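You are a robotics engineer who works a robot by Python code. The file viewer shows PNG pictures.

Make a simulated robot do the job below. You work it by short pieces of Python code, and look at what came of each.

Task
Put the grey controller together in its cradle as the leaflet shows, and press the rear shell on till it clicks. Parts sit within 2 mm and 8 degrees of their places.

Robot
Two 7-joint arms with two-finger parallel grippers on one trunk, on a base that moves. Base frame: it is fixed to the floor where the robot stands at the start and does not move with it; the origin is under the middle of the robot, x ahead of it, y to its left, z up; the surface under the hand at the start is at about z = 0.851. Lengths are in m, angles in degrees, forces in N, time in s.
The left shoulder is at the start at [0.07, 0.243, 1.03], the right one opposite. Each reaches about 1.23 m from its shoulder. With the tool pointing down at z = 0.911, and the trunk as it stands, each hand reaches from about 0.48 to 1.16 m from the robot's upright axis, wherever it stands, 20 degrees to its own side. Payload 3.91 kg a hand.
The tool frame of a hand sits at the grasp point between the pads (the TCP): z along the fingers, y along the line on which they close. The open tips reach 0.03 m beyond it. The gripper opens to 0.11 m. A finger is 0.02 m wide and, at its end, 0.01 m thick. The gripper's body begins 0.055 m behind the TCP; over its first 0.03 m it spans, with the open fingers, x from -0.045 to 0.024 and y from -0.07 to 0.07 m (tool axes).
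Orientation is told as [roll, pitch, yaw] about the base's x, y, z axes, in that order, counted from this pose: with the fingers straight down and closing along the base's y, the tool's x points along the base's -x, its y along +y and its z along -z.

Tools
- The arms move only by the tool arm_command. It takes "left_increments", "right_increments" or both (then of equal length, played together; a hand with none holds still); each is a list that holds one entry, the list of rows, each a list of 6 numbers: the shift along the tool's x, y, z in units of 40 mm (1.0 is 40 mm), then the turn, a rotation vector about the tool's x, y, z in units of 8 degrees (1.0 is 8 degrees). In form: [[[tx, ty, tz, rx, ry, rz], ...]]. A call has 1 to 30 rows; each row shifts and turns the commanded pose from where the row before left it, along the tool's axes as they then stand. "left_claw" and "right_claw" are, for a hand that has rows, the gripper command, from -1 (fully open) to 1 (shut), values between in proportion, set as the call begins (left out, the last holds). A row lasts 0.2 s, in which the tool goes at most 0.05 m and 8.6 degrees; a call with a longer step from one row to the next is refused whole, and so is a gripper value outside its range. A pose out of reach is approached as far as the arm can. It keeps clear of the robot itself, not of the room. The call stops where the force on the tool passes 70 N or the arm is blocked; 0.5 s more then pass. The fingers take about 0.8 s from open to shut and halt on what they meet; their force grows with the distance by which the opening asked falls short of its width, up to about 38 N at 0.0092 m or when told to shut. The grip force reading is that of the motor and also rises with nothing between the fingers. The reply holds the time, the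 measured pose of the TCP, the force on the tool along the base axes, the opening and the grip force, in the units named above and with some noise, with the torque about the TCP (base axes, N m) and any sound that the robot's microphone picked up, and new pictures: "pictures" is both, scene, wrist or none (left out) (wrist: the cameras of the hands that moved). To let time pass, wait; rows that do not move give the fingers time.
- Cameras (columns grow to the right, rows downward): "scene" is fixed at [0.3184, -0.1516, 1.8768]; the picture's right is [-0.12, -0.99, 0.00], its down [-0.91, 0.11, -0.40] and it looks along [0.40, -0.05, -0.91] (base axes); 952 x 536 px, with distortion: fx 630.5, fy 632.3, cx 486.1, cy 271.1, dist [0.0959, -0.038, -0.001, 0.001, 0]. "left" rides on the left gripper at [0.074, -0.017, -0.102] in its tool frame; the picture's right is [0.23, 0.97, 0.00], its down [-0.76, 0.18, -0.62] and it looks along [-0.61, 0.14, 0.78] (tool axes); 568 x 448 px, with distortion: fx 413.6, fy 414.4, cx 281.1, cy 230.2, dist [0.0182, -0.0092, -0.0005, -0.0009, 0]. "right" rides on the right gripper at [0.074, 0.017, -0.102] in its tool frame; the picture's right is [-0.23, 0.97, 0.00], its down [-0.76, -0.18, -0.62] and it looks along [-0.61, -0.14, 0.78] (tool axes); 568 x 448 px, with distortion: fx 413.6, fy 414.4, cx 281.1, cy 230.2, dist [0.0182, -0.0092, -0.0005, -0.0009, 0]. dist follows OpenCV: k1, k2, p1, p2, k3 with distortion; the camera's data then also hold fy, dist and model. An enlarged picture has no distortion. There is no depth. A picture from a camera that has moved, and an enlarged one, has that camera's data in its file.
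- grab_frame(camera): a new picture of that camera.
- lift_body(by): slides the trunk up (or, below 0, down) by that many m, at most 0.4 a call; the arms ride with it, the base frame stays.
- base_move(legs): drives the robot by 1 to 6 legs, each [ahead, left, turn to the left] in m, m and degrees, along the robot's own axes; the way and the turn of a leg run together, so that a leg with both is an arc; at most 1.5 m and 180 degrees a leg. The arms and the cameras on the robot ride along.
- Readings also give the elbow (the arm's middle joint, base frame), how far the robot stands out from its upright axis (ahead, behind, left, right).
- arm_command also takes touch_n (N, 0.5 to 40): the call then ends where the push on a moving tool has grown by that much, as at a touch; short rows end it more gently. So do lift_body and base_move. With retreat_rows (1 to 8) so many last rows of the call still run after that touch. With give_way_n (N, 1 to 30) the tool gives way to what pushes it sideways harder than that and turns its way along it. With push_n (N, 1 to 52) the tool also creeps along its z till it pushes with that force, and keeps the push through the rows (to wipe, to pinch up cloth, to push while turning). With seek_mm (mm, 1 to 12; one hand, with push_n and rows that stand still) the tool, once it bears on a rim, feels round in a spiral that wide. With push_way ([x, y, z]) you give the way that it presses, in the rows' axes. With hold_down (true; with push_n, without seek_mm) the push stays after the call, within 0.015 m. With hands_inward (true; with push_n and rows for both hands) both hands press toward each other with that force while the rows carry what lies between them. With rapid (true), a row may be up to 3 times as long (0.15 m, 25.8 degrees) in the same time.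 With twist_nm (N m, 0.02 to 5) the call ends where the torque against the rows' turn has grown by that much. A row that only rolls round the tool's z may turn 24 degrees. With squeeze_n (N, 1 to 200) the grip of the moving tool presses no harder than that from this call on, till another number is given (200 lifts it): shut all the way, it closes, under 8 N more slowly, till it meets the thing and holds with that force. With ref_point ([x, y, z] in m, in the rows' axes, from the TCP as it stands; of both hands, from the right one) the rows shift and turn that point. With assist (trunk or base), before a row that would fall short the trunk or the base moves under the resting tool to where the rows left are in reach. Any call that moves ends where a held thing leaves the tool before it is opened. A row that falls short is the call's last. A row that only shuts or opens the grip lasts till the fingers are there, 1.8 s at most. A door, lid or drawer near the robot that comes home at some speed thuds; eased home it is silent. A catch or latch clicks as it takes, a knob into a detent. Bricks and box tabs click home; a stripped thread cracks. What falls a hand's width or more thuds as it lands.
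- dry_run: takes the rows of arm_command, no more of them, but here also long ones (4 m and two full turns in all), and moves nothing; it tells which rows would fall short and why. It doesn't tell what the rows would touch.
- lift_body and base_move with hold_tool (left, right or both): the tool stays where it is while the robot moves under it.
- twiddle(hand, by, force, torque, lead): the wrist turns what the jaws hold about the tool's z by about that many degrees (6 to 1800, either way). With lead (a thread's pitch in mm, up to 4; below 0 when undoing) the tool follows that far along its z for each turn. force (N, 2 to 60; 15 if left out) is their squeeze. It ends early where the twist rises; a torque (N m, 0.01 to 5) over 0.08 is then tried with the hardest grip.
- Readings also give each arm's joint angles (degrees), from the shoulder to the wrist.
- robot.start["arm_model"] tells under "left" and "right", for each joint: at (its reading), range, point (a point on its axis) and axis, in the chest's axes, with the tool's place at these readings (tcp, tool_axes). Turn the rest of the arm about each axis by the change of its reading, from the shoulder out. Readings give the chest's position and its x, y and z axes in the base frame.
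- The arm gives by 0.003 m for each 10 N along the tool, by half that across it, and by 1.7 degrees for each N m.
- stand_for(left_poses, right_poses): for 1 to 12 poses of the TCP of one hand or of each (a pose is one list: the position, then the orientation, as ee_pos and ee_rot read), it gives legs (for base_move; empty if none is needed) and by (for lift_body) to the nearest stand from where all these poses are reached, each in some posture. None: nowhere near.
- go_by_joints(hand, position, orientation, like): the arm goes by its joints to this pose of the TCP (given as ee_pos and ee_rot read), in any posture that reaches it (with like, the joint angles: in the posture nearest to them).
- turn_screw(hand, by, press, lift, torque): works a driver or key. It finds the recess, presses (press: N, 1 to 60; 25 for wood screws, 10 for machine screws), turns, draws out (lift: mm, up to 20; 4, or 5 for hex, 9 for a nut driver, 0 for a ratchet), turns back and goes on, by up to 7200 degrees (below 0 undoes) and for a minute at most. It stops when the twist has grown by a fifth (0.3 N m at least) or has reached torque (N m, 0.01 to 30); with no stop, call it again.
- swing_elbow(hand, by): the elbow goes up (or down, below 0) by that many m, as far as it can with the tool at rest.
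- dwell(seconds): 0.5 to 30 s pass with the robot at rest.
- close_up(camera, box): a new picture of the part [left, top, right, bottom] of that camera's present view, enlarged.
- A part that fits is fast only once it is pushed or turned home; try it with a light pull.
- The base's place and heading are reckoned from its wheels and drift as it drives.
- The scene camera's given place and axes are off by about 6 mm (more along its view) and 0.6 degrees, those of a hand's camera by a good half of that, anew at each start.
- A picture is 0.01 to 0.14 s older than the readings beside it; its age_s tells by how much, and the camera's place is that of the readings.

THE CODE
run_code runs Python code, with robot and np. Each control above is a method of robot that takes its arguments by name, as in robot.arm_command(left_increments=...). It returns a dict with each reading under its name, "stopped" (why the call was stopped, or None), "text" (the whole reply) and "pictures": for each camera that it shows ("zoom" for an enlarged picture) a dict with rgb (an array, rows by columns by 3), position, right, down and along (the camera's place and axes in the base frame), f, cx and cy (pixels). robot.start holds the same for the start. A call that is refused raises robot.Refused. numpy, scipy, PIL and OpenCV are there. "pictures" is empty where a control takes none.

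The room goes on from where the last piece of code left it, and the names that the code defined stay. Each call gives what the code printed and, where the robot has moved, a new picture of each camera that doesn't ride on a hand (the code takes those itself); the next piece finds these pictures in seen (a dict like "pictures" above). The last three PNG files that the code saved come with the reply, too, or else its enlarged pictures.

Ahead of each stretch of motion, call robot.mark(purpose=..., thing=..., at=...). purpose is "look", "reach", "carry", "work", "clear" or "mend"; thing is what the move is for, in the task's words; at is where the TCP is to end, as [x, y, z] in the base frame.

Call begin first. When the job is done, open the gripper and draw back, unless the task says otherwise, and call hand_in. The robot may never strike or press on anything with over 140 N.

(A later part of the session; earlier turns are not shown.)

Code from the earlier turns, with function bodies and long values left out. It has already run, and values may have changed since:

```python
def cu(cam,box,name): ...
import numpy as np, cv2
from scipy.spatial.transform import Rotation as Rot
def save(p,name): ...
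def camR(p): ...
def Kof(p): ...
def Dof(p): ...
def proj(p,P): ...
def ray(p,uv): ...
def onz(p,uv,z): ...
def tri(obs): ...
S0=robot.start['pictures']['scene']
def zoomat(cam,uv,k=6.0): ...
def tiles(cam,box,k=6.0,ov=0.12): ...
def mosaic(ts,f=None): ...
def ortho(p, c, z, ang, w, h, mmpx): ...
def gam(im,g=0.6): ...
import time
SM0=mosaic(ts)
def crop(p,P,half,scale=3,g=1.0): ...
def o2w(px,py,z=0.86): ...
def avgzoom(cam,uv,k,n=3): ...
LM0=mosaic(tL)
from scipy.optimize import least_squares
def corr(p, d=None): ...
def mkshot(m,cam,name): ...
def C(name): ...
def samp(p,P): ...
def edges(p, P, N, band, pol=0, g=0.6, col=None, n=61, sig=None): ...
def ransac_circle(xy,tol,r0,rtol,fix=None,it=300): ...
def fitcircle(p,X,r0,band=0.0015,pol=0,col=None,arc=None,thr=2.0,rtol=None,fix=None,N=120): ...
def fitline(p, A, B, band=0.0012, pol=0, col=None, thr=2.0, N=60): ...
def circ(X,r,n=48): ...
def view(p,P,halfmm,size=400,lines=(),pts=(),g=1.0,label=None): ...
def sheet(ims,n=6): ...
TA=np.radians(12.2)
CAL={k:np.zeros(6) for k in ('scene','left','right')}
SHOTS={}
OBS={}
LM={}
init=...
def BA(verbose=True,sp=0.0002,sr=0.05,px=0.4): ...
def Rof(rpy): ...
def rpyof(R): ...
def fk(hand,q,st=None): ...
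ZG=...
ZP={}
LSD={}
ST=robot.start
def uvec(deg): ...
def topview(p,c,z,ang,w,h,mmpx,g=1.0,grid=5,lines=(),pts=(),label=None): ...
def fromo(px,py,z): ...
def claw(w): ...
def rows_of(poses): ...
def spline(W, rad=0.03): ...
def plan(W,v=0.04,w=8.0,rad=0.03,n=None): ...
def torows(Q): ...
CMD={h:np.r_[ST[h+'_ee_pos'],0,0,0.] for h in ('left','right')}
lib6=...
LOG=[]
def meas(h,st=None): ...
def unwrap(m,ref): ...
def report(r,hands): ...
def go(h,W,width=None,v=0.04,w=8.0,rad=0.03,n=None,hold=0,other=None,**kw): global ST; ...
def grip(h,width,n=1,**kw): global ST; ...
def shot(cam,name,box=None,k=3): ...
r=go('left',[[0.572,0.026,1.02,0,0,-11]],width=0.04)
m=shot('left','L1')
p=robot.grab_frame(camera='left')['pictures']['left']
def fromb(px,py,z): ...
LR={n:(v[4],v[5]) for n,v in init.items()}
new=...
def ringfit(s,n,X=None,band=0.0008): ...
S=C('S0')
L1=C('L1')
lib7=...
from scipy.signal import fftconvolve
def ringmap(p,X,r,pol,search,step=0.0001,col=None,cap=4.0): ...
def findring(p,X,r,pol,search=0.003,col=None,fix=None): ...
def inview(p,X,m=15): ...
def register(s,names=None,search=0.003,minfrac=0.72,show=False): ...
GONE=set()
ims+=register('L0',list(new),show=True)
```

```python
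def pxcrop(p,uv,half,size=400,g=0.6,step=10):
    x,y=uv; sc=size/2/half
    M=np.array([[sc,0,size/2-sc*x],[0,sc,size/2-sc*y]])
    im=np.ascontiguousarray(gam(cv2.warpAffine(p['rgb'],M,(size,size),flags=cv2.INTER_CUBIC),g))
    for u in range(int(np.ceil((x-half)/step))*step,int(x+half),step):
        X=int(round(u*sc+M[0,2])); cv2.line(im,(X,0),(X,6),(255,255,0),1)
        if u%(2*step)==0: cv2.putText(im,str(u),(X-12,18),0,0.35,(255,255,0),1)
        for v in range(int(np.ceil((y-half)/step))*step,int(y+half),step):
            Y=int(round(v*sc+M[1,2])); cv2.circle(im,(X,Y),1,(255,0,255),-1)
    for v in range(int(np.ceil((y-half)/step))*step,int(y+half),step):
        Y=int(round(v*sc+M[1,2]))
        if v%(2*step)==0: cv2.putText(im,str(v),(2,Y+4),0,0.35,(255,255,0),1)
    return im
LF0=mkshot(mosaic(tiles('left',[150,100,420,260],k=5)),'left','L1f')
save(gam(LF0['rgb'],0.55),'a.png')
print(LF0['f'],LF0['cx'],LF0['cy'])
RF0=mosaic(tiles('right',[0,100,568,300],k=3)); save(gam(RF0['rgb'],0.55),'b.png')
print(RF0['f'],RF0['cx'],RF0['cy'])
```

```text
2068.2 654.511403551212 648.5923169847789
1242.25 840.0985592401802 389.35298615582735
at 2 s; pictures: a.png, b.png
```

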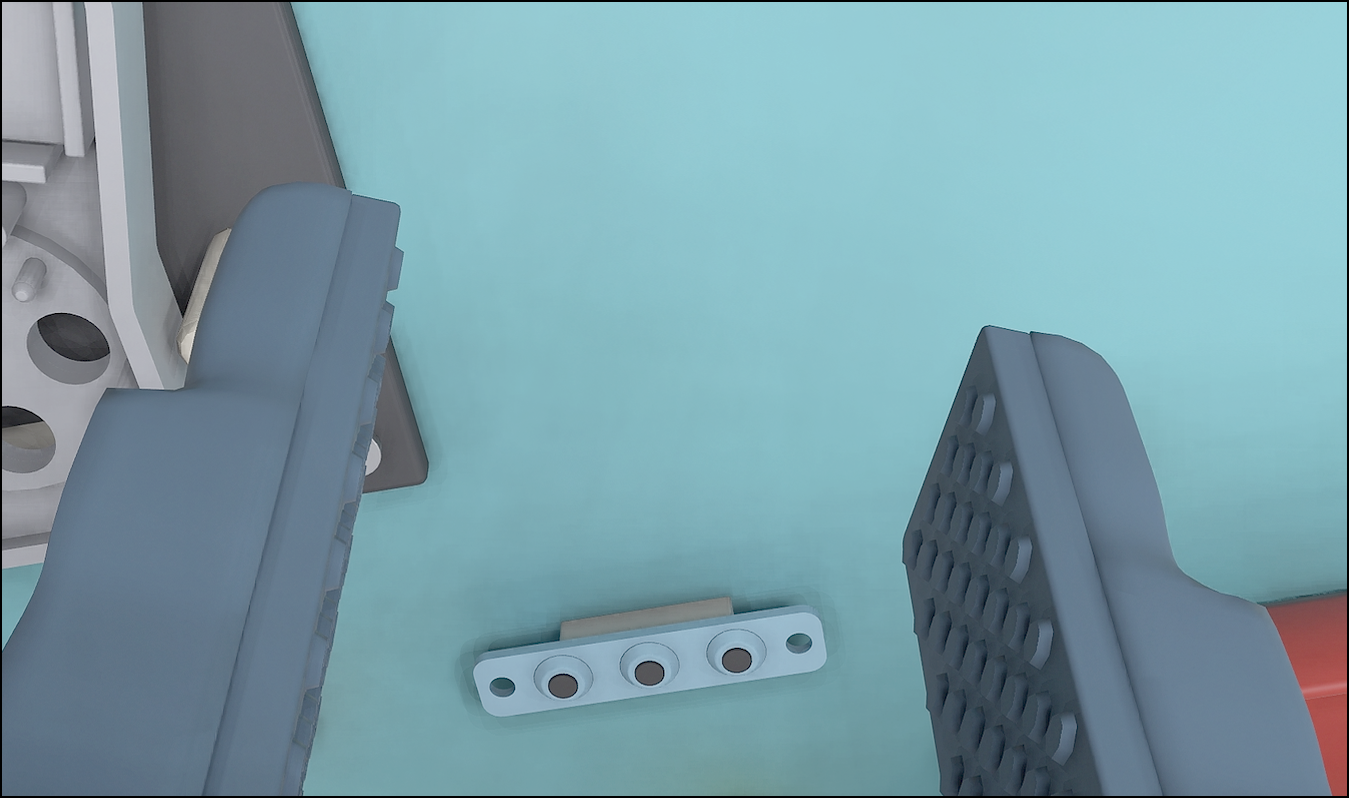

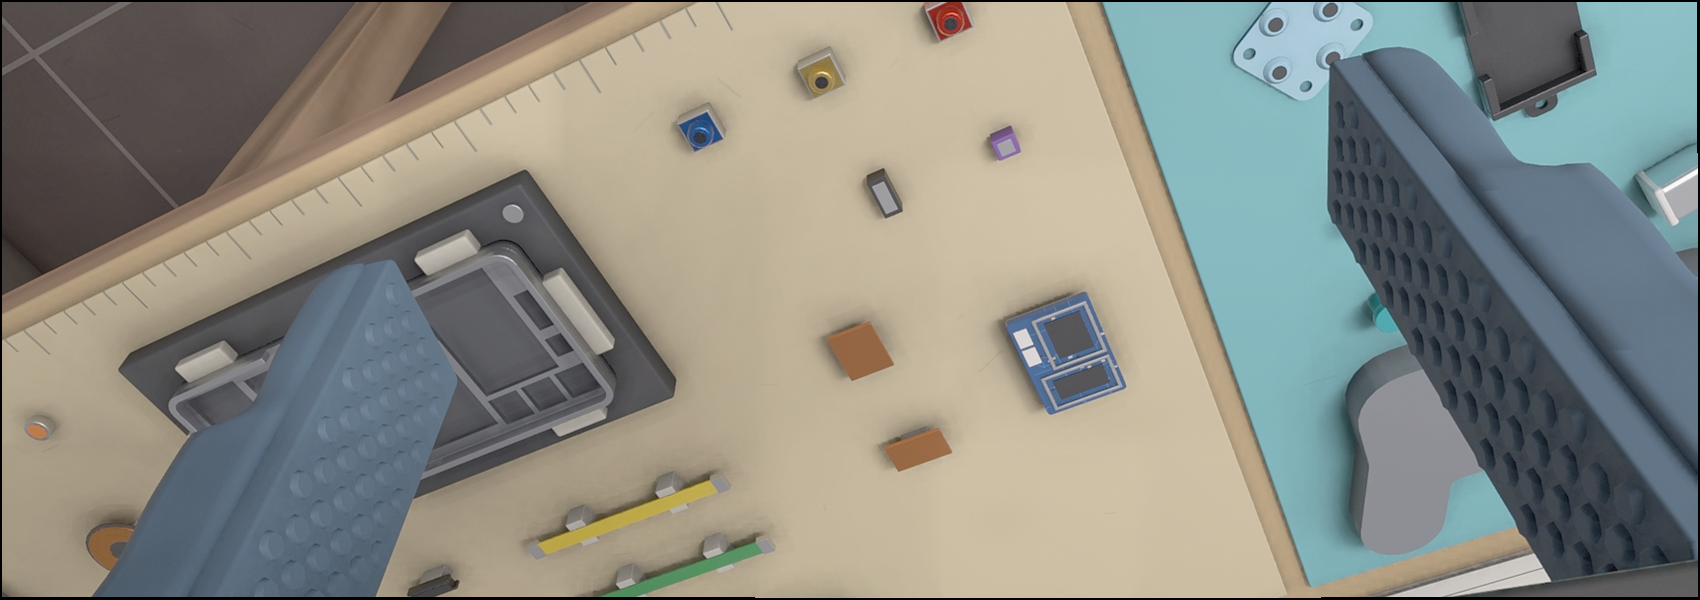

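```python
lib8 = r'''
def nommount(h):
    s=-1 if h=='left' else 1
    az=np.arctan2(0.2282,0.9736); el=np.radians(38.5)
    al=np.array([-np.sin(el)*np.cos(az),-s*np.sin(el)*np.sin(az),np.cos(el)]); rt=np.array([-s*np.sin(az),np.cos(az),0])
    return dict(position=np.array([0.074,s*0.017,-0.102]),right=rt,down=np.cross(al,rt),along=al)
def mount(h,d=None):
    return corr(dict(nom=nommount(h)),MNT[h] if d is None else d)
def intool(p,h=None,d=None):
    q=dict(p); m=mount(h or p['cam'],d)
    for k in ('position','right','down','along'): q[k]=m[k]
    return q
def toolpose(q,d=None):
    m=mount(q['cam'],d); R=camR(q).T@camR(m); return q['position']-R@m['position'],R
def BA(verbose=True,sp=0.0005,sr=0.1,px=0.4,tp=0.0005,tr=0.1,use=None):
    O={k:v for k,v in OBS.items() if use is None or k[0] in use}
    cnt={}
    for (s,n) in O: cnt[n]=cnt.get(n,0)+1
    ns=[n for n in LM if cnt.get(n,0)>=2]
    ob=[(s,n) for (s,n) in O if n in ns]
    sh=sorted({s for s,n in ob}); hs=[s for s in sh if SHOTS[s]['cam']!='scene']
    cams=['scene','left','right']
    gs=sorted({ZG.get(n,n) for n in ns})
    i0=33; i1=i0+6*len(hs); i2=i1+2*len(ns)
    x0=np.r_[np.concatenate([CAL[c] for c in cams]),MNT['left'],MNT['right'],FG,np.concatenate([np.zeros(0)]+[SHOTS[s].get('dd',np.zeros(6)) for s in hs]),np.concatenate([LM[n][:2] for n in ns]),[np.mean([LM[n][2] for n in ns if ZG.get(n,n)==g]) for g in gs]]
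    gi=np.array([gs.index(ZG.get(n,n)) for n in ns])
    by={s:([ns.index(n) for (t,n) in ob if t==s],np.array([O[(t,n)] for (t,n) in ob if t==s])) for s in sh}
    pri=np.r_[[.005,.005,.010],np.radians([.5]*3),[.003]*3,np.radians([.3]*3),[.003]*3,np.radians([.3]*3)]
    ps=np.r_[[sp]*3,np.radians([sr]*3)]; pm=np.r_[[.0004]*3,np.radians([.2]*3)]
    DD=[(ns.index(a),ns.index(b),v) for a,b,v in DIST if a in ns and b in ns]
    def pts(x): return np.c_[x[i1:i2].reshape(-1,2),x[i2:][gi]]
    def blk(x,s,det=False):
        P=pts(x); cam=SHOTS[s]['cam']; ci=cams.index(cam); d=x[6*ci:][:6].copy()
        if s in hs: dd=x[i0+6*hs.index(s):][:6]; d=d+dd
        q=corr(SHOTS[s],d); ii,uv=by[s]; e=proj(q,P[ii])-uv
        dist=np.linalg.norm(P[ii]-q['position'],axis=1)[:,None]; mm=e*dist/q['f']
        o=(mm/np.sqrt((px*dist/q['f'])**2+0.00003**2)).ravel(); o=np.sign(o)*np.sqrt(8*(np.sqrt(1+o**2/4)-1)); te=np.zeros(6)
        if s in hs:
            t,R=toolpose(q,x[12+6*ci:][:6]); m=meas(cam,SHOTS[s]['st']); te=np.r_[t-m[:3],Rot.from_matrix(R@Rof(m[3:]).T).as_rotvec()]
            o=np.r_[o,dd/ps,te/np.r_[[tp]*3,np.radians([tr]*3)]]
        return (mm*1e3,te) if det else o
    def fres(x):
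        e,hw,zt=x[30:33]; o=[]
        for p,h,w,sy,sx,uv in FOBS:
            q=intool(p,h,x[12+6*cams.index(h):][:6]); o.append((proj(q,[sx*hw,sy*(w/2+e),zt])-uv)*0.15/p['f'])
        return np.concatenate(o)
    def glob(x):
        P=pts(x)
        return np.r_[x[:18]/pri,(x[18:24]-x[6:12])/pm,(x[24:30]-x[12:18])/pm,(x[30:33]-[0.0005,0.01,0.03])/[.0005,.0005,.0007],fres(x)/0.00015,
            [(x[i2+gs.index(g)]-v)/w for g,(v,w) in ZP.items() if g in gs],[(np.linalg.norm(P[a]-P[b])-v)/0.00004 for a,b,v in DD]]
    def res(x): return np.concatenate([blk(x,s) for s in sh]+[glob(x)])
    def jac(x):
        Js=[]
        for s in sh+[None]:
            f=(lambda y:blk(y,s)) if s else glob; r0=f(x); J=np.zeros((len(r0),len(x)))
            if s:
                ci=cams.index(SHOTS[s]['cam']); ii=np.array(by[s][0])
                cols=list(range(6*ci,6*ci+6))+(list(range(12+6*ci,18+6*ci))+list(range(i0+6*hs.index(s),i0+6*hs.index(s)+6)) if s in hs else [])
                for k in range(3):
                    y=x.copy(); cc=i1+2*ii+k if k<2 else i2+gi[ii]; y[cc]=x[cc]+1e-7; dv=(f(y)-r0)/1e-7
                    for j,c in enumerate(cc): J[2*j:2*j+2,c]=dv[2*j:2*j+2]
            else: cols=list(range(33))+list(range(i2,len(x)))+sorted({i1+2*a+k for t in DD for a in t[:2] for k in (0,1)})
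            for c in cols:
                y=x.copy(); y[c]+=1e-7; J[:,c]=(f(y)-r0)/1e-7
            Js.append(J)
        return np.vstack(Js)
    s=least_squares(lambda y:res(y*1e-3),x0*1e3,jac=lambda y:jac(y*1e-3)*1e-3,method='lm',max_nfev=40)
    x=s.x*1e-3
    cov=np.linalg.inv(s.jac.T@s.jac); sd=np.sqrt(np.diag(cov))
    for i,c in enumerate(cams): CAL[c]=x[6*i:6*i+6].copy()
    MNT['left']=x[18:24].copy(); MNT['right']=x[24:30].copy(); FG[:]=x[30:33]
    for i,t in enumerate(hs): SHOTS[t]['dd']=x[i0+6*i:i0+6*i+6].copy()
    P=pts(x)
    for i,n in enumerate(ns): LM[n]=P[i]; LSD[n]=np.r_[sd[i1+2*i:i1+2*i+2],sd[i2+gi[i]]]
    for n in LM:
        if n not in ns:
            ss=[t for (t,m) in OBS if m==n]; g=ZG.get(n,n)
            if ss: LM[n]=onz(C(ss[-1]),OBS[(ss[-1],n)],x[i2+gs.index(g)] if g in gs else LM[n][2])
    if verbose:
        print('cost',round(2*s.cost,1),'n',2*len(ob),'finger',(FG*1e3).round(2),'res',(fres(x)*1e3).round(2))
        for i,c in enumerate(cams+['mntL','mntR']): print(c,(x[6*i:6*i+3]*1e3).round(2),np.degrees(x[6*i+3:6*i+6]).round(3),'sd',sd[6*i:6*i+3].round(2),np.degrees(sd[6*i+3:6*i+6]*1e-3).round(3))
        for t in sh:
            mm,te=blk(x,t,True); e=np.linalg.norm(mm,axis=1); dd=SHOTS[t].get('dd',np.zeros(6))
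            print(' ',t,len(e),'rms',e.mean().round(3),'max',e.max().round(2),ns[by[t][0][e.argmax()]],'dd',(dd[:3]*1e3).round(2),np.degrees(dd[3:]).round(2),'tool-reading',(te[:3]*1e3).round(2),np.degrees(te[3:]).round(2))
'''
open('lib7.py','w').write(lib8); exec(lib8)
for h in ('left','right'): print(nommount(h))
MNT={h:CAL[h].copy() for h in ('left','right')}; FG=np.array([0.0005,0.01,0.03])
for s in ('L0','R0'): SHOTS[s]['st']={a:b for a,b in robot.start.items() if a!='pictures'}
FOBS=[(LF0,'left',0.0396,-1,1,(401,204)),(LF0,'left',0.0396,1,1,(986,324)),(LF0,'left',0.0396,1,-1,(901,544)),
(LM0,'left',0.1099,-1,1,(491,468)),(LM0,'left',0.1099,-1,-1,(492,672)),
(RF0,'right',0.1099,-1,1,(394,259)),(RF0,'right',0.1099,-1,-1,(458,381)),(RF0,'right',0.1099,1,1,(1329,63)),(RF0,'right',0.1099,1,-1,(1328,216))]
DIST=[('striphL','striphR',0.048),('postBL','postBR',0.048),('sL','sR',0.028),('stickL','stickR',0.038),('hL','hR',0.024),('hT','hB',0.024),('strip0','strip2',0.028)]
t=time.time(); BA(); print(time.time()-t)
for n in LM: print(n,LM[n].round(4),LSD.get(n,np.zeros(3)).round(1))
print([round(np.linalg.norm(LM[a]-LM[b])*1e3,2) for a,b,v in DIST])
```

```text
{'position': array([ 0.074, -0.017, -0.102]), 'right': array([0.22820317, 0.97361353, 0.        ]), 'down': array([-0.76195789,  0.17859366, -0.62251464]), 'along': array([-0.60608867,  0.14205981,  0.78260816])}
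{'position': array([ 0.074,  0.017, -0.102]), 'right': array([-0.22820317,  0.97361353,  0.        ]), 'down': array([-0.76195789, -0.17859366, -0.62251464]), 'along': array([-0.60608867, -0.14205981,  0.78260816])}
cost 37.3 n 128 finger [ 0.97  9.81 29.8 ] res [ 0.07 -0.12 -0.09 -0.03  0.08  0.04 -0.01  0.01 -0.04  0.11 -0.11 -0.02
  0.11 -0.01  0.08  0.16 -0.09 -0.16]
scene [-1.75 -2.12 -9.92] [ 0.061 -0.568 -0.426] sd [2.63 2.7  1.36] [0.154 0.148 0.092]
left [-1.27 -2.94  0.69] [ 0.327 -0.008  0.173] sd [0.45 0.63 0.86] [0.141 0.129 0.099]
right [-1.67 -4.41 -0.54] [-0.109  0.192 -0.029] sd [0.61 0.73 0.76] [0.175 0.152 0.113]
mntL [-1.33 -2.82  1.34] [0.27  0.011 0.21 ] sd [0.36 0.56 0.82] [0.145 0.132 0.082]
mntR [-2.02 -4.61 -0.51] [-0.186  0.228 -0.041] sd [0.51 0.64 0.69] [0.187 0.164 0.075]
  L0 12 rms 0.01 max 0.02 postBL dd [-0.28 -0.03 -0.36] [-0.06 -0.   -0.04] tool-reading [ 0.51  0.39 -0.07] [ 0.    0.02 -0.02]
  L1 19 rms 0.016 max 0.05 postBL dd [ 0.33 -0.25 -0.64] [ 0.11 -0.01  0.05] tool-reading [ 0.25 -0.41 -0.81] [ 0.03 -0.01 -0.02]
  R0 5 rms 0.027 max 0.03 memB_c dd [ 0.5   0.19 -0.06] [ 0.01  0.01 -0.  ] tool-reading [-0.21 -0.44  0.07] [ 0.03 -0.08  0.05]
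  S0 28 rms 0.023 max 0.06 postBR dd [0. 0. 0.] [0. 0. 0.] tool-reading [0. 0. 0.] [0. 0. 0.]
0.776939868927002
strip0 [0.6956 0.0436 0.866 ] [0.6 0.5 1. ]
strip1 [0.6987 0.03   0.866 ] [0.6 0.5 1. ]
strip2 [0.7017 0.0163 0.866 ] [0.6 0.5 1. ]
striphL [0.6934 0.0534 0.864 ] [0.6 0.5 1. ]
striphR [0.7039 0.0065 0.864 ] [0.6 0.5 1. ]
orange [ 0.7151 -0.0317  0.8671] [0.6 0.5 1. ]
yellow [0.741  0.0477 0.8671] [0.7 0.5 1. ]
red [0.8014 0.0821 0.8668] [0.7 0.6 1.2]
memA_n [ 0.745  -0.0782  0.858 ] [0.7 0.5 1.1]
memA_r [ 0.7599 -0.0863  0.858 ] [0.7 0.5 1.1]
screwL [ 0.6616 -0.0151  0.8621] [0.6 0.4 1.1]
postBL [ 0.6604 -0.0768  0.8921] [0.6 0.4 1. ]
purple [ 0.6321 -0.3378  0.8671] [0.7 0.6 1. ]
dpad [ 0.6263 -0.2675  0.8664] [0.7 0.5 1.1]
memB_a [ 0.6781 -0.3337  0.858 ] [0.8 0.6 1.1]
memB_b [ 0.6791 -0.3506  0.858 ] [0.8 0.6 1.1]
memB_c [ 0.696  -0.3495  0.858 ] [0.8 0.6 1.1]
hT [ 0.6466 -0.0574  0.8842] [0.6 0.4 1. ]
hL [ 0.6322 -0.0483  0.8842] [0.6 0.4 1. ]
hR [ 0.6375 -0.0717  0.8842] [0.6 0.4 1. ]
hB [ 0.6232 -0.0626  0.8842] [0.6 0.4 1. ]
sL [ 0.6535 -0.0886  0.8842] [0.6 0.4 1. ]
sM [ 0.6566 -0.1023  0.8842] [0.6 0.4 1. ]
sR [ 0.6596 -0.1159  0.8842] [0.6 0.4 1. ]
postBR [ 0.6709 -0.1236  0.8921] [0.6 0.4 1. ]
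postFL [ 0.6119 -0.0538  0.8921] [0.5 0.4 1. ]
postFR [ 0.6367 -0.1651  0.8921] [0. 0. 0.]
screwR [ 0.6981 -0.179   0.8621] [0. 0. 0.]
stickL [ 0.6251 -0.0898  0.8813] [0.6 0.4 1. ]
stickR [ 0.6334 -0.1269  0.8813] [0.6 0.4 1. ]
[np.float64(48.0), np.float64(48.0), np.float64(28.0), np.float64(38.0), np.float64(24.0), np.float64(24.0), np.float64(28.0)]
at 2 s; pictures: none, as the robot has not moved
```

```python
S=C('S0');L1=C('L1')
m1=fromo(408,830,0.868); pl=fromo(594,772,0.887)
print(m1,pl)
save(sheet([topview(S,m1,0.868,-13,44,44,0.07),topview(L1,m1,0.868,-13,44,44,0.07),topview(S,pl,0.887,176.4,44,44,0.07),topview(L1,pl,0.887,176.4,44,44,0.07)],2),'a.png')
print(S['position'],L1['position'])
# shell frame
a=LM['postBR']-LM['postBL']; print(np.degrees(np.arctan2(a[1],a[0]))+90); a=LM['postFR']-LM['postFL']; print(np.degrees(np.arctan2(a[1],a[0]))+90)
```

```text
[0.5588308  0.01646695 0.868     ] [ 0.59274747 -0.05301806  0.887     ]
[ 0.31655372 -0.149617    1.88673023] [0.49357499 0.02196878 1.12096661]
12.58947425852827
12.563262726382092
at 2 s; pictures: a.png
```

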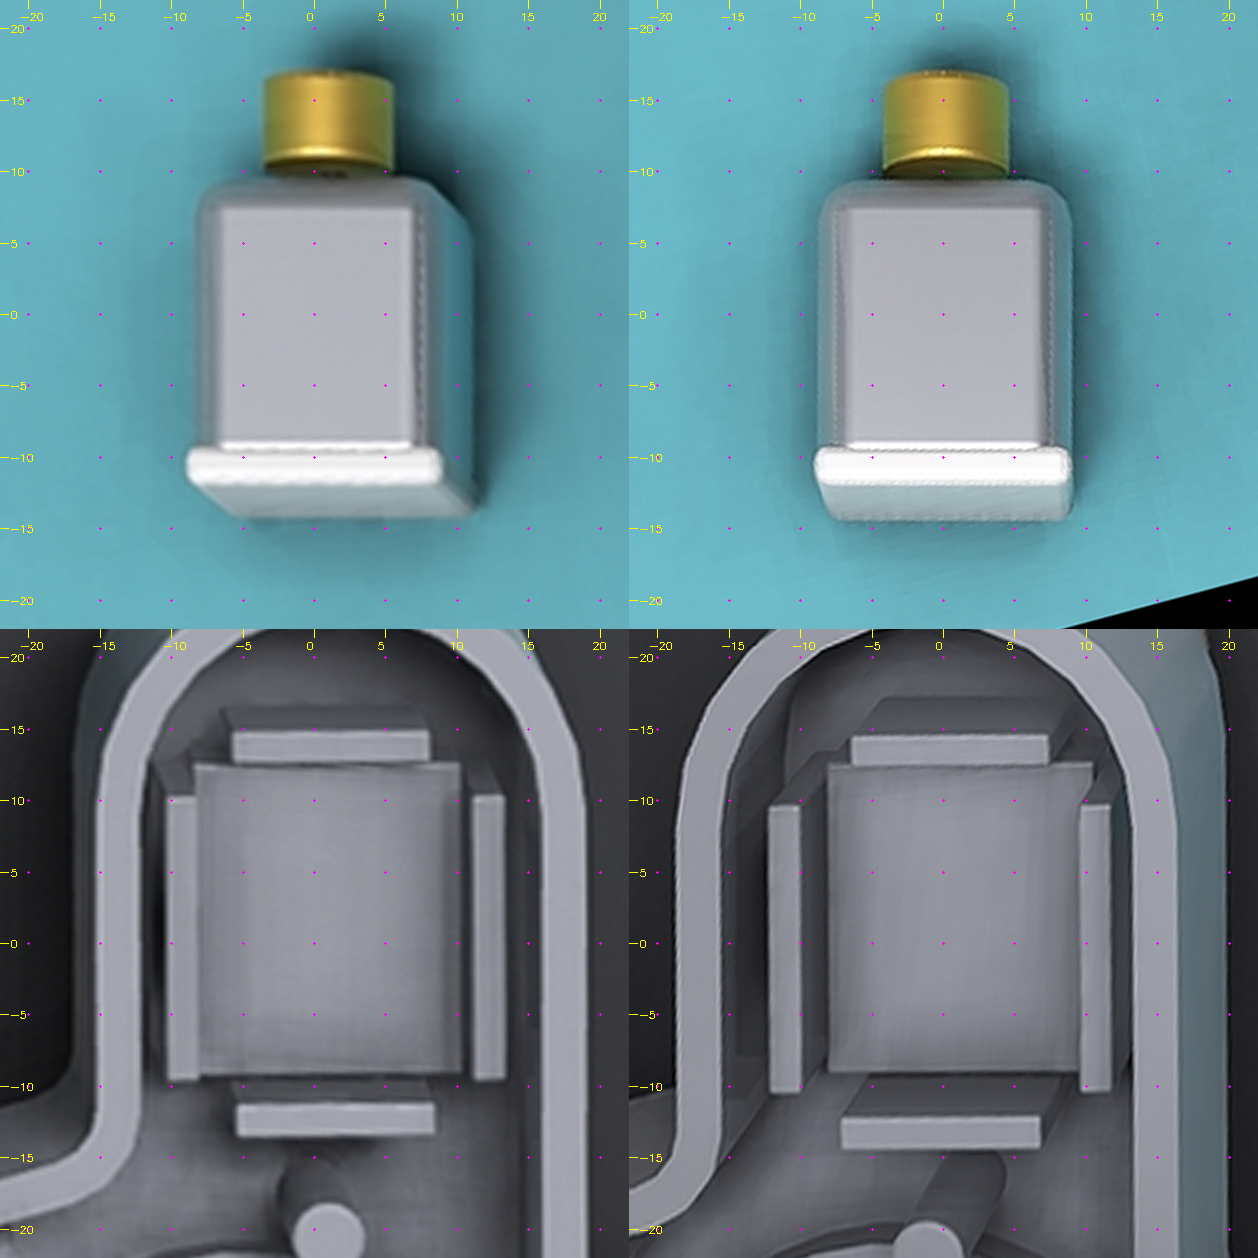

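```python
lib9 = r'''
def setframe():
    global SO,SA
    nomi={'hT':(-46,12),'hB':(-46,-12),'hL':(-58,0),'hR':(-34,0),'sL':(-14,12),'sM':(0,12),'sR':(14,12),'stickL':(-19,-16),'stickR':(19,-16)}
    nomi.update(NOMI)
    def f(x): return np.concatenate([(x[:2]+(u*uvec(x[2]-90)+v*uvec(x[2]))[:2]/1000-LM[n][:2])*1e3 for n,(u,v) in nomi.items()])
    s=least_squares(f,[0.645,-0.105,12.5]); SO=np.r_[s.x[:2],LM['hT'][2]]; SA=s.x[2]
    print('shell frame',SO.round(5),round(SA,3),'rms',np.sqrt(np.mean(s.fun**2)).round(3))
def SW(u,v,h=0):
    # shell frame in mm (u right, v away, h above the button plateau) -> base
    return SO+(u*uvec(SA-90)+v*uvec(SA)+np.array([0,0,h]))/1000
def WS(P):
    d=(np.array(P)-SO)*1000; return np.stack([d@uvec(SA-90),d@uvec(SA),d[...,2]],-1)
def triline(ps,A,B,band=0.0008,pol=0):
    # same horizontal edge in several pictures -> offset along normal and height change
    A=np.array(A);B=np.array(B); t=(B-A)/np.linalg.norm(B-A); n=np.array([-t[1],t[0],0]); M=(A+B)/2; rows=[];rhs=[];inf=[]
    for p in ps:
        f=fitline(p,A,B,band,pol)
        if f is None: continue
        d=M-p['position']; rows.append([1,-(d@n)/d[2]]); rhs.append(f['off']); inf.append((round(f['off']*1e3,2),round(f['ang'],2),round(f['frac'],2)))
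    x=np.linalg.lstsq(np.array(rows),np.array(rhs),rcond=None)[0]
    return x*1e3,inf
'''
open('lib8.py','w').write(lib9); exec(lib9)
NOMI={}
setframe()
for n in ['hT','hB','hL','hR','sL','sM','sR','stickL','stickR','postBL','postBR','postFL','postFR','screwL','screwR']: print(n,WS(LM[n]).round(2))
c=SW(-30,-12)
save(np.hstack([topview(S,c,SO[2]+0.010,SA,112,112,0.125,grid=10),topview(L1,c,SO[2]+0.010,SA,112,112,0.125,grid=10,g=0.8)]),'a.png')
```

```text
shell frame [ 0.64487 -0.1049   0.88423] 12.567 rms 0.008
hT [-46.  12.   0.]
hB [-45.99 -12.     0.  ]
hL [-5.799e+01 -1.000e-02  0.000e+00]
hR [-3.399e+01  1.000e-02  0.000e+00]
sL [-1.400e+01  1.201e+01 -1.000e-02]
sM [-0.000e+00  1.201e+01 -1.000e-02]
sR [ 1.399e+01  1.200e+01 -1.000e-02]
stickL [-19.01 -16.02  -2.97]
stickR [ 18.99 -16.01  -2.97]
postBL [-24.06  21.32   7.89]
postBR [23.93 21.34  7.89]
postFL [-57.07 -21.09   7.89]
postFR [ 56.96 -21.1    7.89]
screwL [-83.96  35.83 -22.14]
screwR [ 83.92  35.82 -22.14]
at 2 s; pictures: a.png
```

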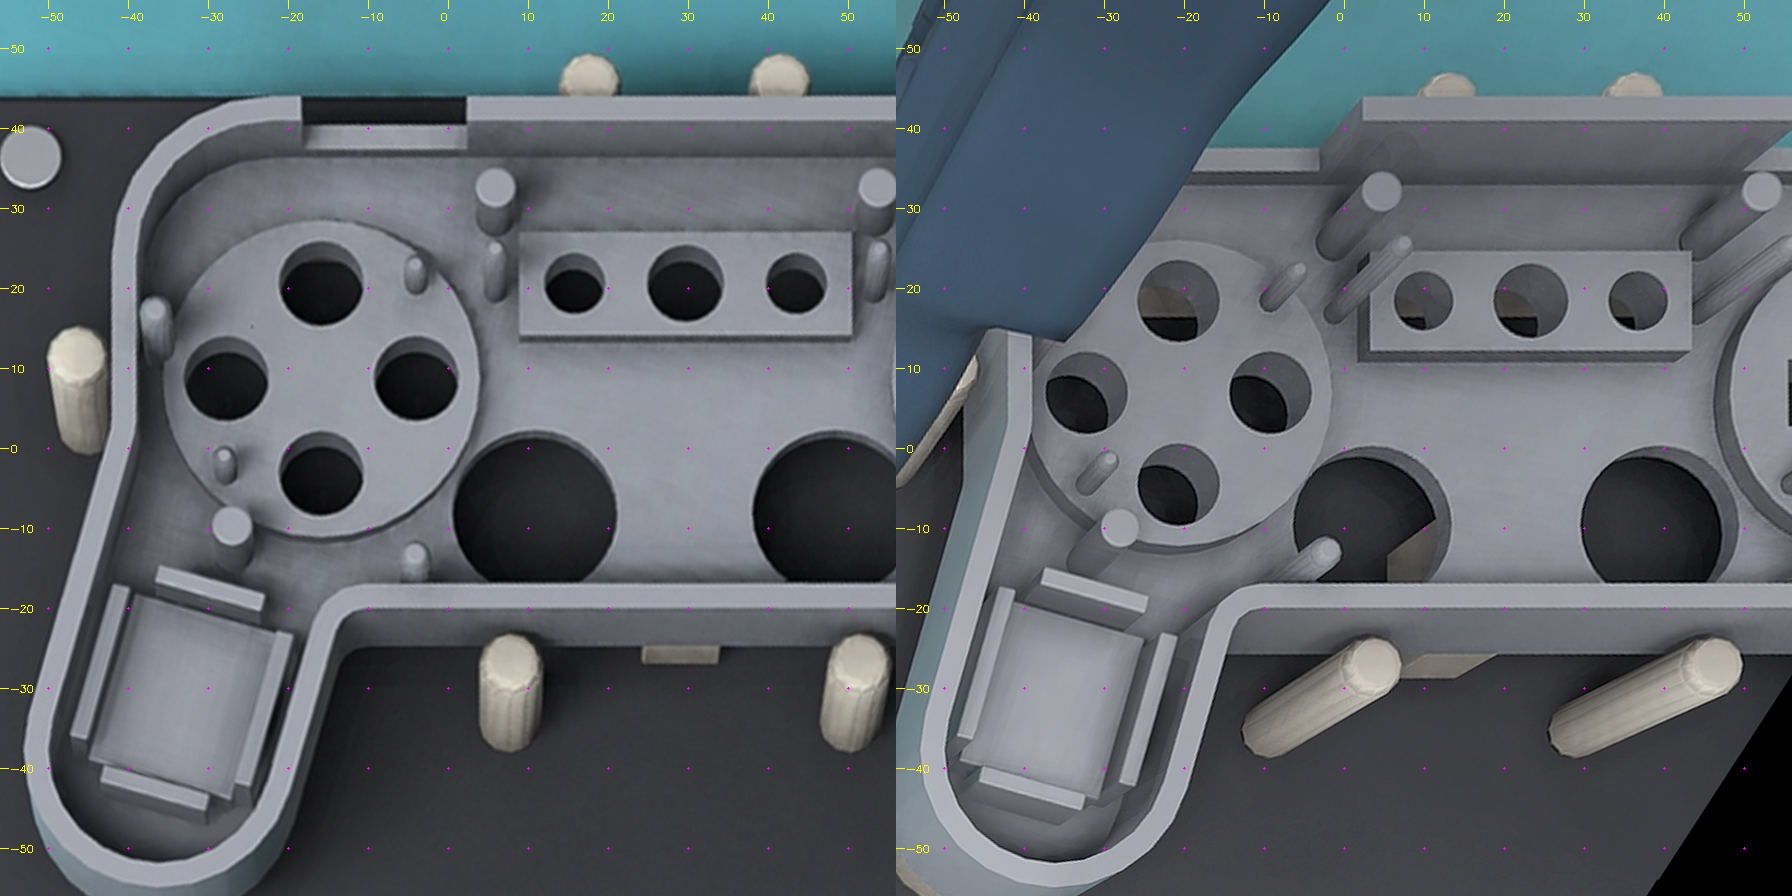

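```python
def tvuv(p,c,z,ang,w,h,mmpx,px):
    W=int(round(w/mmpx));H=int(round(h/mmpx))
    return proj(p,np.array([c[0],c[1],z])+((px[0]-(W-1)/2)*uvec(ang-90)-(px[1]-(H-1)/2)*uvec(ang))*mmpx/1000)
for n,(a,b) in dict(strippin=((495,247),(1403,243)),mpinTR=((414,262),(1298,270)),mpinBL=((223,454),(1110,458)),frontpin=((414,552),(1327,550)),wall=((160,566),(1045,569)),notch=((467,149),(1319,170)),cradlepin=((511,660),(1372,663))).items():
    X,res=tri([(S,tvuv(S,c,SO[2]+.01,SA,112,112,.125,a)),(L1,tvuv(L1,c,SO[2]+.01,SA,112,112,.125,(b[0]-896,b[1])))]); print(n,WS(X).round(2),(res*1e3).round(2))
def rect(c,ang,l,w):
    f=uvec(ang)*l/2000; r=uvec(ang-90)*w/2000; c=np.array(c); return np.array([c+f+r,c+f-r,c-f-r,c-f+r,c+f+r])
# pocket: outer/inner edges of its four walls
def pocket(ps,c,ang):
    f=uvec(ang)/1000;r=uvec(ang-90)/1000; out={}
    for nm,A,B,pol in (('Rin',c+9.7*r-8*f,c+9.7*r+8*f,-1),('Rout',c+11.7*r-8*f,c+11.7*r+8*f,1),('Lin',c-9.7*r-8*f,c-9.7*r+8*f,1),('Lout',c-11.7*r-8*f,c-11.7*r+8*f,-1),
        ('Fin',c+11.9*f-5*r,c+11.9*f+5*r,1),('Fout',c+13.9*f-5*r,c+13.9*f+5*r,-1),('Bin',c-11.9*f-5*r,c-11.9*f+5*r,-1),('Bout',c-13.9*f-5*r,c-13.9*f+5*r,1)):
        x,inf=triline(ps,A,B,0.0009,pol); print(nm,x.round(2),inf)
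cp=SW(-63.3,-41.9,6.5)
pocket([S,L1],cp,176.4)
save(np.hstack([topview(p,cp,cp[2],176.4,44,44,0.07,lines=[rect(cp,176.4,23.6,19.4)]) for p in (S,L1)]),'a.png')
```

```text
strippin [-24.05  12.14  12.5 ] [0.05 0.05]
mpinTR [-34.15  12.05   7.05] [0.16 0.16]
mpinBL [-58.12 -12.07   7.5 ] [0.06 0.06]
frontpin [-34.15 -26.31  13.79] [0.08 0.08]
wall [-66.06 -25.86   6.81] [0.02 0.02]
notch [-27.58  28.95  -0.03] [0.05 0.05]
cradlepin [-22.02 -36.25   2.32] [0.06 0.06]
Rin [-0.26  0.23] [(np.float64(-0.29), np.float64(0.33), np.float64(1.0)), (np.float64(-0.2), np.float64(0.49), np.float64(1.0))]
Rout [-0.46  0.71] [(np.float64(-0.55), np.float64(0.43), np.float64(1.0)), (np.float64(-0.29), np.float64(0.29), np.float64(1.0))]
Lin [-0.44  0.3 ] [(np.float64(-0.47), np.float64(0.28), np.float64(1.0)), (np.float64(-0.34), np.float64(0.38), np.float64(1.0))]
Lout [-0.25  0.37] [(np.float64(-0.28), np.float64(0.16), np.float64(1.0)), (np.float64(-0.12), np.float64(0.34), np.float64(1.0))]
Fin [-1.23 -1.82] [(np.float64(-0.77), np.float64(0.23), np.float64(1.0)), (np.float64(-0.53), np.float64(0.43), np.float64(1.0))]
Fout [-1.04 -1.46] [(np.float64(-0.66), np.float64(0.23), np.float64(1.0)), (np.float64(-0.48), np.float64(0.51), np.float64(1.0))]
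Bin [-0.66  0.43] [(np.float64(-0.77), np.float64(0.09), np.float64(1.0)), (np.float64(-0.86), np.float64(0.14), np.float64(0.72))]
Bout [0.7  0.34] [(np.float64(0.6), np.float64(0.97), np.float64(0.75)), (np.float64(0.53), np.float64(0.64), np.float64(1.0))]
at 2 s; pictures: a.png
```

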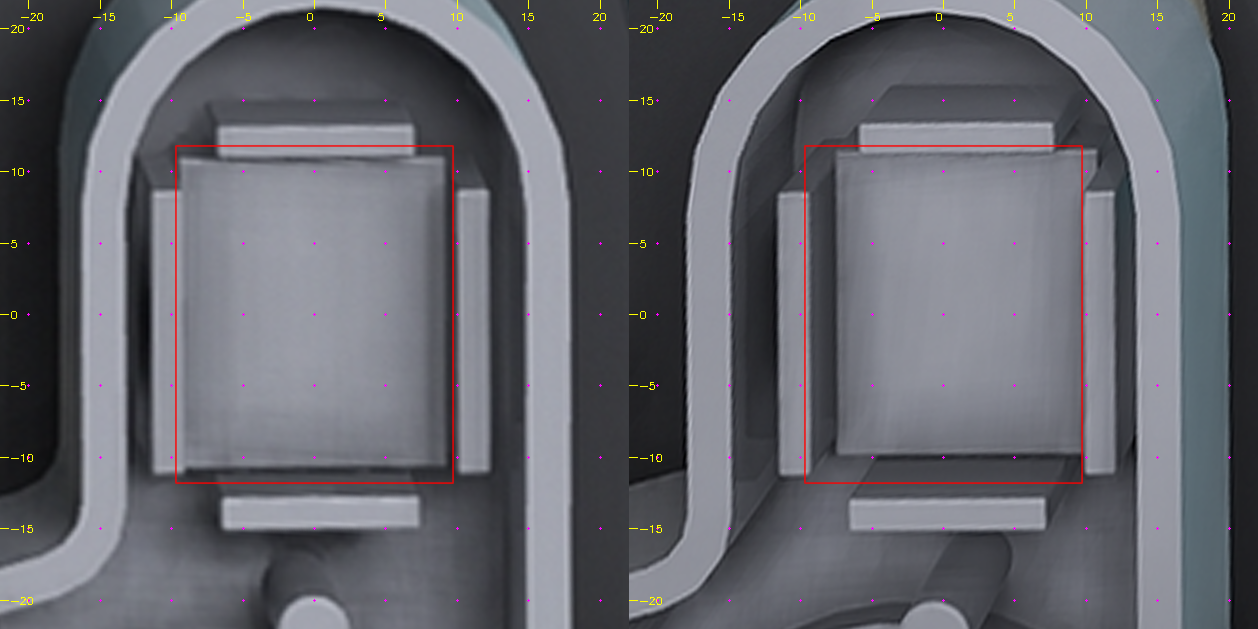

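```python
cp=SW(-63.3,-41.9,7)+0.00035*uvec(176.75-90)-0.00085*uvec(176.75)
pocket([S,L1],cp,176.75); print(WS(cp))
M1=m1+0.0001*uvec(-103)-0.00095*uvec(-13); print(M1)
zg=0.868-0.0065+0.03
robot.mark(purpose='reach',thing='near motor',at=[M1[0],M1[1],zg])
r=go('left',[[M1[0],M1[1],0.94,0,0,-13],[M1[0],M1[1],zg,0,0,-13]],width=0.034,v=0.03)
m=shot('left','L2'); save(m,'a.png')
t,R=toolpose(C('L2')); print(t.round(4),rpyof(R).round(2))
```

```text
Rin [ 0.09 -0.27] [(np.float64(0.12), np.float64(-0.08), np.float64(1.0)), (np.float64(0.02), np.float64(0.13), np.float64(1.0))]
Rout [-0.11  0.2 ] [(np.float64(-0.14), np.float64(0.11), np.float64(1.0)), (np.float64(-0.06), np.float64(-0.07), np.float64(1.0))]
Lin [-0.09 -0.21] [(np.float64(-0.07), np.float64(-0.03), np.float64(1.0)), (np.float64(-0.16), np.float64(0.02), np.float64(1.0))]
Lout [ 0.11 -0.13] [(np.float64(0.12), np.float64(-0.09), np.float64(1.0)), (np.float64(0.06), np.float64(0.06), np.float64(1.0))]
Fin [-0.45 -2.48] [(np.float64(0.19), np.float64(0.17), np.float64(1.0)), (np.float64(0.52), np.float64(0.05), np.float64(1.0))]
Fout [-0.19 -1.97] [(np.float64(0.31), np.float64(0.01), np.float64(1.0)), (np.float64(0.56), np.float64(0.15), np.float64(1.0))]
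Bin [0.21 0.21] [(np.float64(0.15), np.float64(-0.01), np.float64(1.0)), (np.float64(0.1), np.float64(0.14), np.float64(1.0))]
Bout [-0.17 -0.1 ] [(np.float64(-0.14), np.float64(0.54), np.float64(1.0)), (np.float64(-0.12), np.float64(-0.27), np.float64(1.0))]
[-63.40507047 -40.98678579   7.        ]
[0.55788266 0.01658322 0.868     ]
7 rows
left t 4.3 pos [0.5578 0.0188 0.8924] rot [  0.2   0.  -13. ] | -cmd [-0.1  2.2  0.9] [0.2 0.  0. ] F [-0.2, -0.1, 0.5] w 0.0338 grip 0.4 q [93.6, 34.7, -86.5, 127.0, -84.8, 92.7, -100.6]
stopped: None ["left joints allow a turn about the tool's z of: [70.0, -270.0]"]
[0.559  0.0194 0.892 ] [  0.09   0.02 -13.11]
at 4 s; pictures: scene, a.png
```

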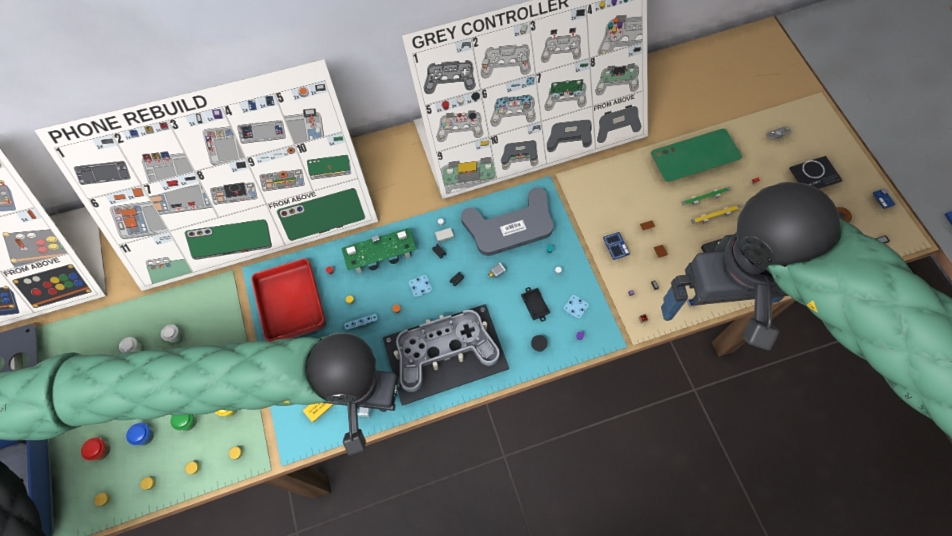

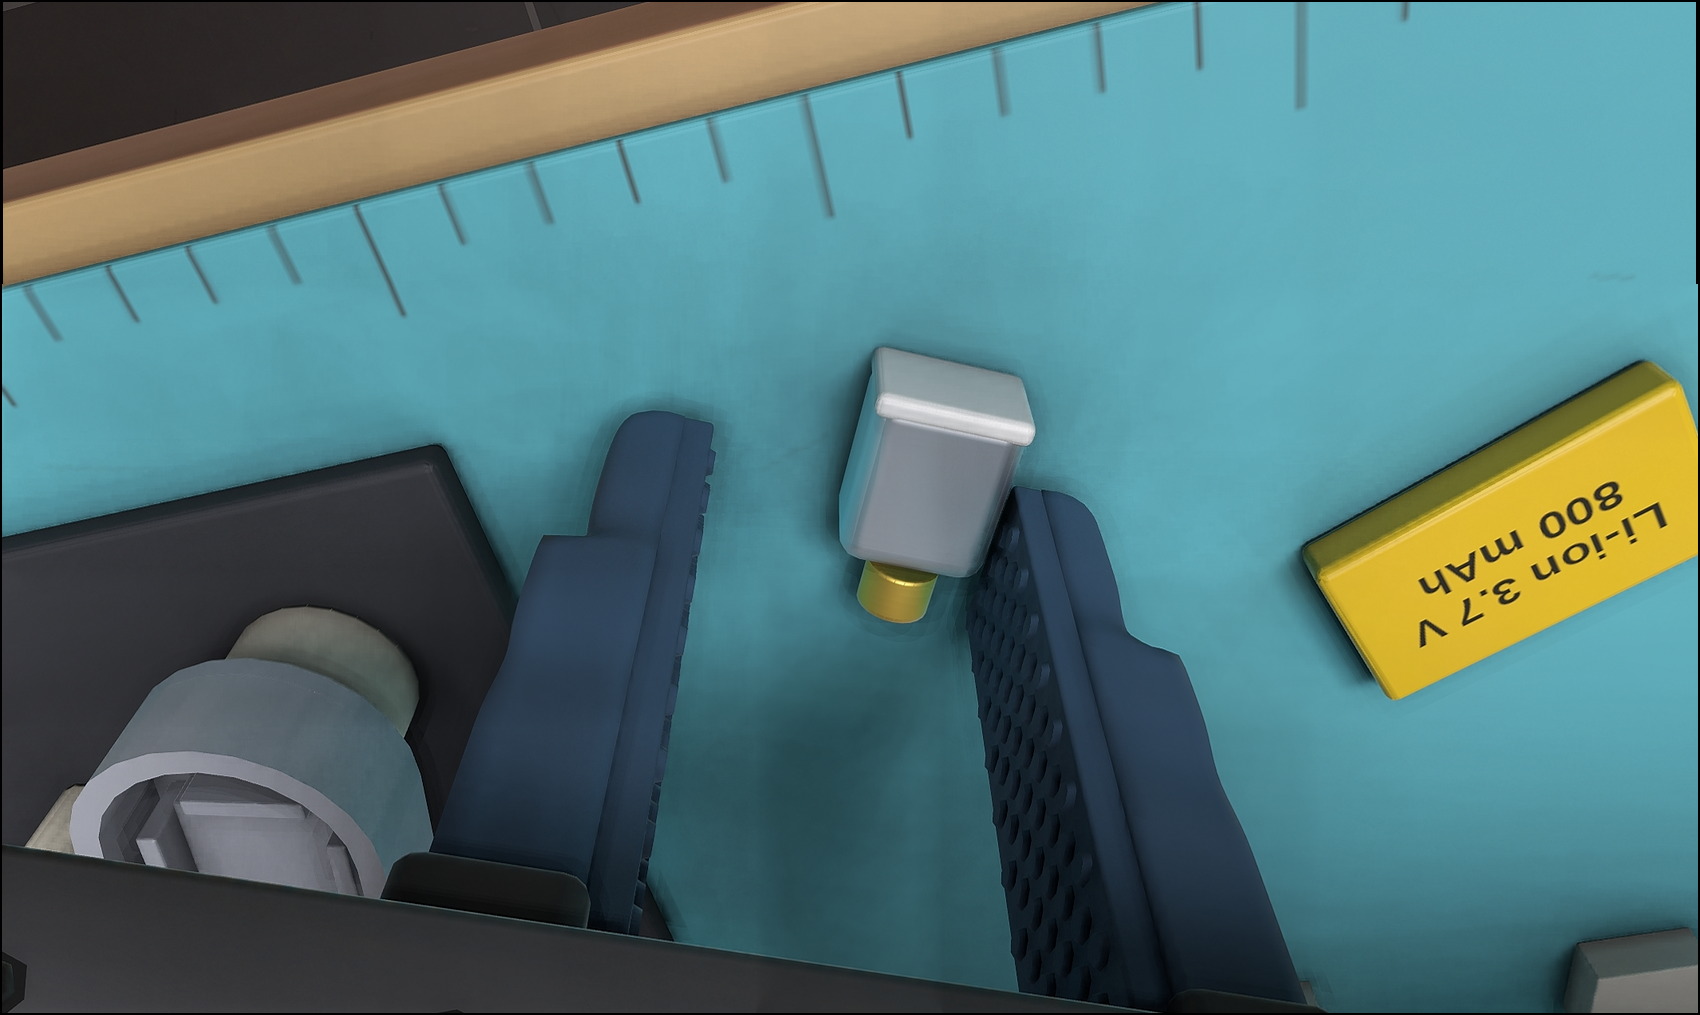

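```python
L2=C('L2')
def fingers(t,R,w,hgt=0.0):
    out=[]
    for s in (-1,1):
        out.append(np.array([t+R@np.array([x,s*(w/2+y),0.0298-hgt]) for x,y in ((.01,0),(-.01,0),(-.01,.01),(.01,.01),(.01,0))]))
    return out
save(np.hstack([topview(L2,M1,0.868,-13,60,60,0.08,lines=[rect(M1,-13,22,18)]+[(f,(0,255,0)) for f in fingers(t,R,0.0338)]),
 topview(L2,[0.52,0.03],0.853,SA,120,120,0.16,grid=10),topview(S,[0.52,0.03],0.853,SA,120,120,0.16,grid=10)]),'a.png')
print(SHOTS['L2']['nom'])
z=zoomat('scene',proj(S0,M1)); z=corr(mkshot(z,'scene','tmp')); save(topview(z,M1,0.868,-13,80,60,0.1,lines=[rect(M1,-13,22,18)]+[(f,(0,255,0)) for f in fingers(t,R,0.0338)]),'b.png')
```

```text
{'position': array([0.4836  , 0.019375, 0.99355 ]), 'right': array([-0.0011  ,  1.      ,  0.002225]), 'down': array([ 7.81950e-01, -6.00000e-04,  6.23275e-01]), 'along': array([ 0.623275,  0.0024  , -0.78195 ])}
at 4 s; pictures: b.png
```

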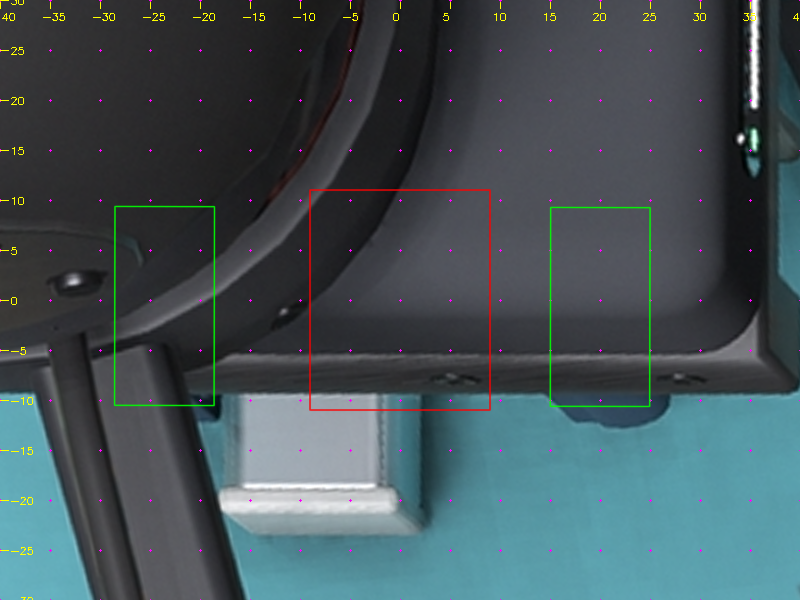

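```python
z0=C('S0')
save(np.hstack([topview(z0,M1,0.868,-13,140,100,0.2,grid=10,lines=[rect(M1,-13,22,18)]),topview(z,M1,0.868,-13,140,100,0.2,grid=10,lines=[rect(M1,-13,22,18)])]),'c.png')
save(np.hstack([topview(L2,M1,0.868,-13,60,60,0.1,lines=[rect(M1,-13,22,18)]+[(f,(0,255,0)) for f in fingers(t,R,0.0338)]),
 topview(L2,[0.52,0.03],0.853,SA,120,120,0.2,grid=10),topview(S,[0.52,0.03],0.853,SA,120,120,0.2,grid=10)]),'d.png')
p=robot.grab_frame(camera='left')['pictures']['left']; print(p['position'],p['along']); save(p,'e.png')
print(r['text'])
```

```text
[0.4836 0.0195 0.9934] [ 0.6232  0.0024 -0.782 ]
time: 4.3
left_ee_pos: [0.5578, 0.0188, 0.8924]
left_ee_rot: [0.2, 0.0, -13.0]
left_force: [-0.2, -0.1, 0.5]
left_moment: [0.01, 0.0, 0.01]
left_width: 0.0338
left_finger_force: 0.4
left_joint angles: [93.6, 34.7, -86.5, 127.0, -84.8, 92.7, -100.6]
left_elbow: [0.5326, 0.5192, 1.0589]
right_ee_pos: [0.5741, -0.4671, 1.1388]
right_ee_rot: [0.1, 0.2, -0.1]
right_force: [0.0, 0.3, 0.2]
right_moment: [0.02, 0.0, 0.01]
right_width: 0.1099
right_finger_force: 0.1
right_joint angles: [-4.9, 119.1, 22.7, 115.0, -57.0, 91.4, -147.3]
right_elbow: [0.128, -0.7073, 1.3001]
left joints allow a turn about the tool's z of: [70.0, -270.0]
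trunk travel left (down, up): [-0.475, 0.465]
robot x, y, heading: [-0.0016, 0.0005, -0.2]
stands out: [0.634, 0.27, 0.596, 0.811]
chest position: [0.0079, -0.0027, 1.028]
chest axes: [[1.0, 0.0001, -0.0074], [0.0, 1.0, 0.0024], [0.0074, -0.0024, 1.0]]
at 4 s; pictures: c.png, d.png, e.png
```

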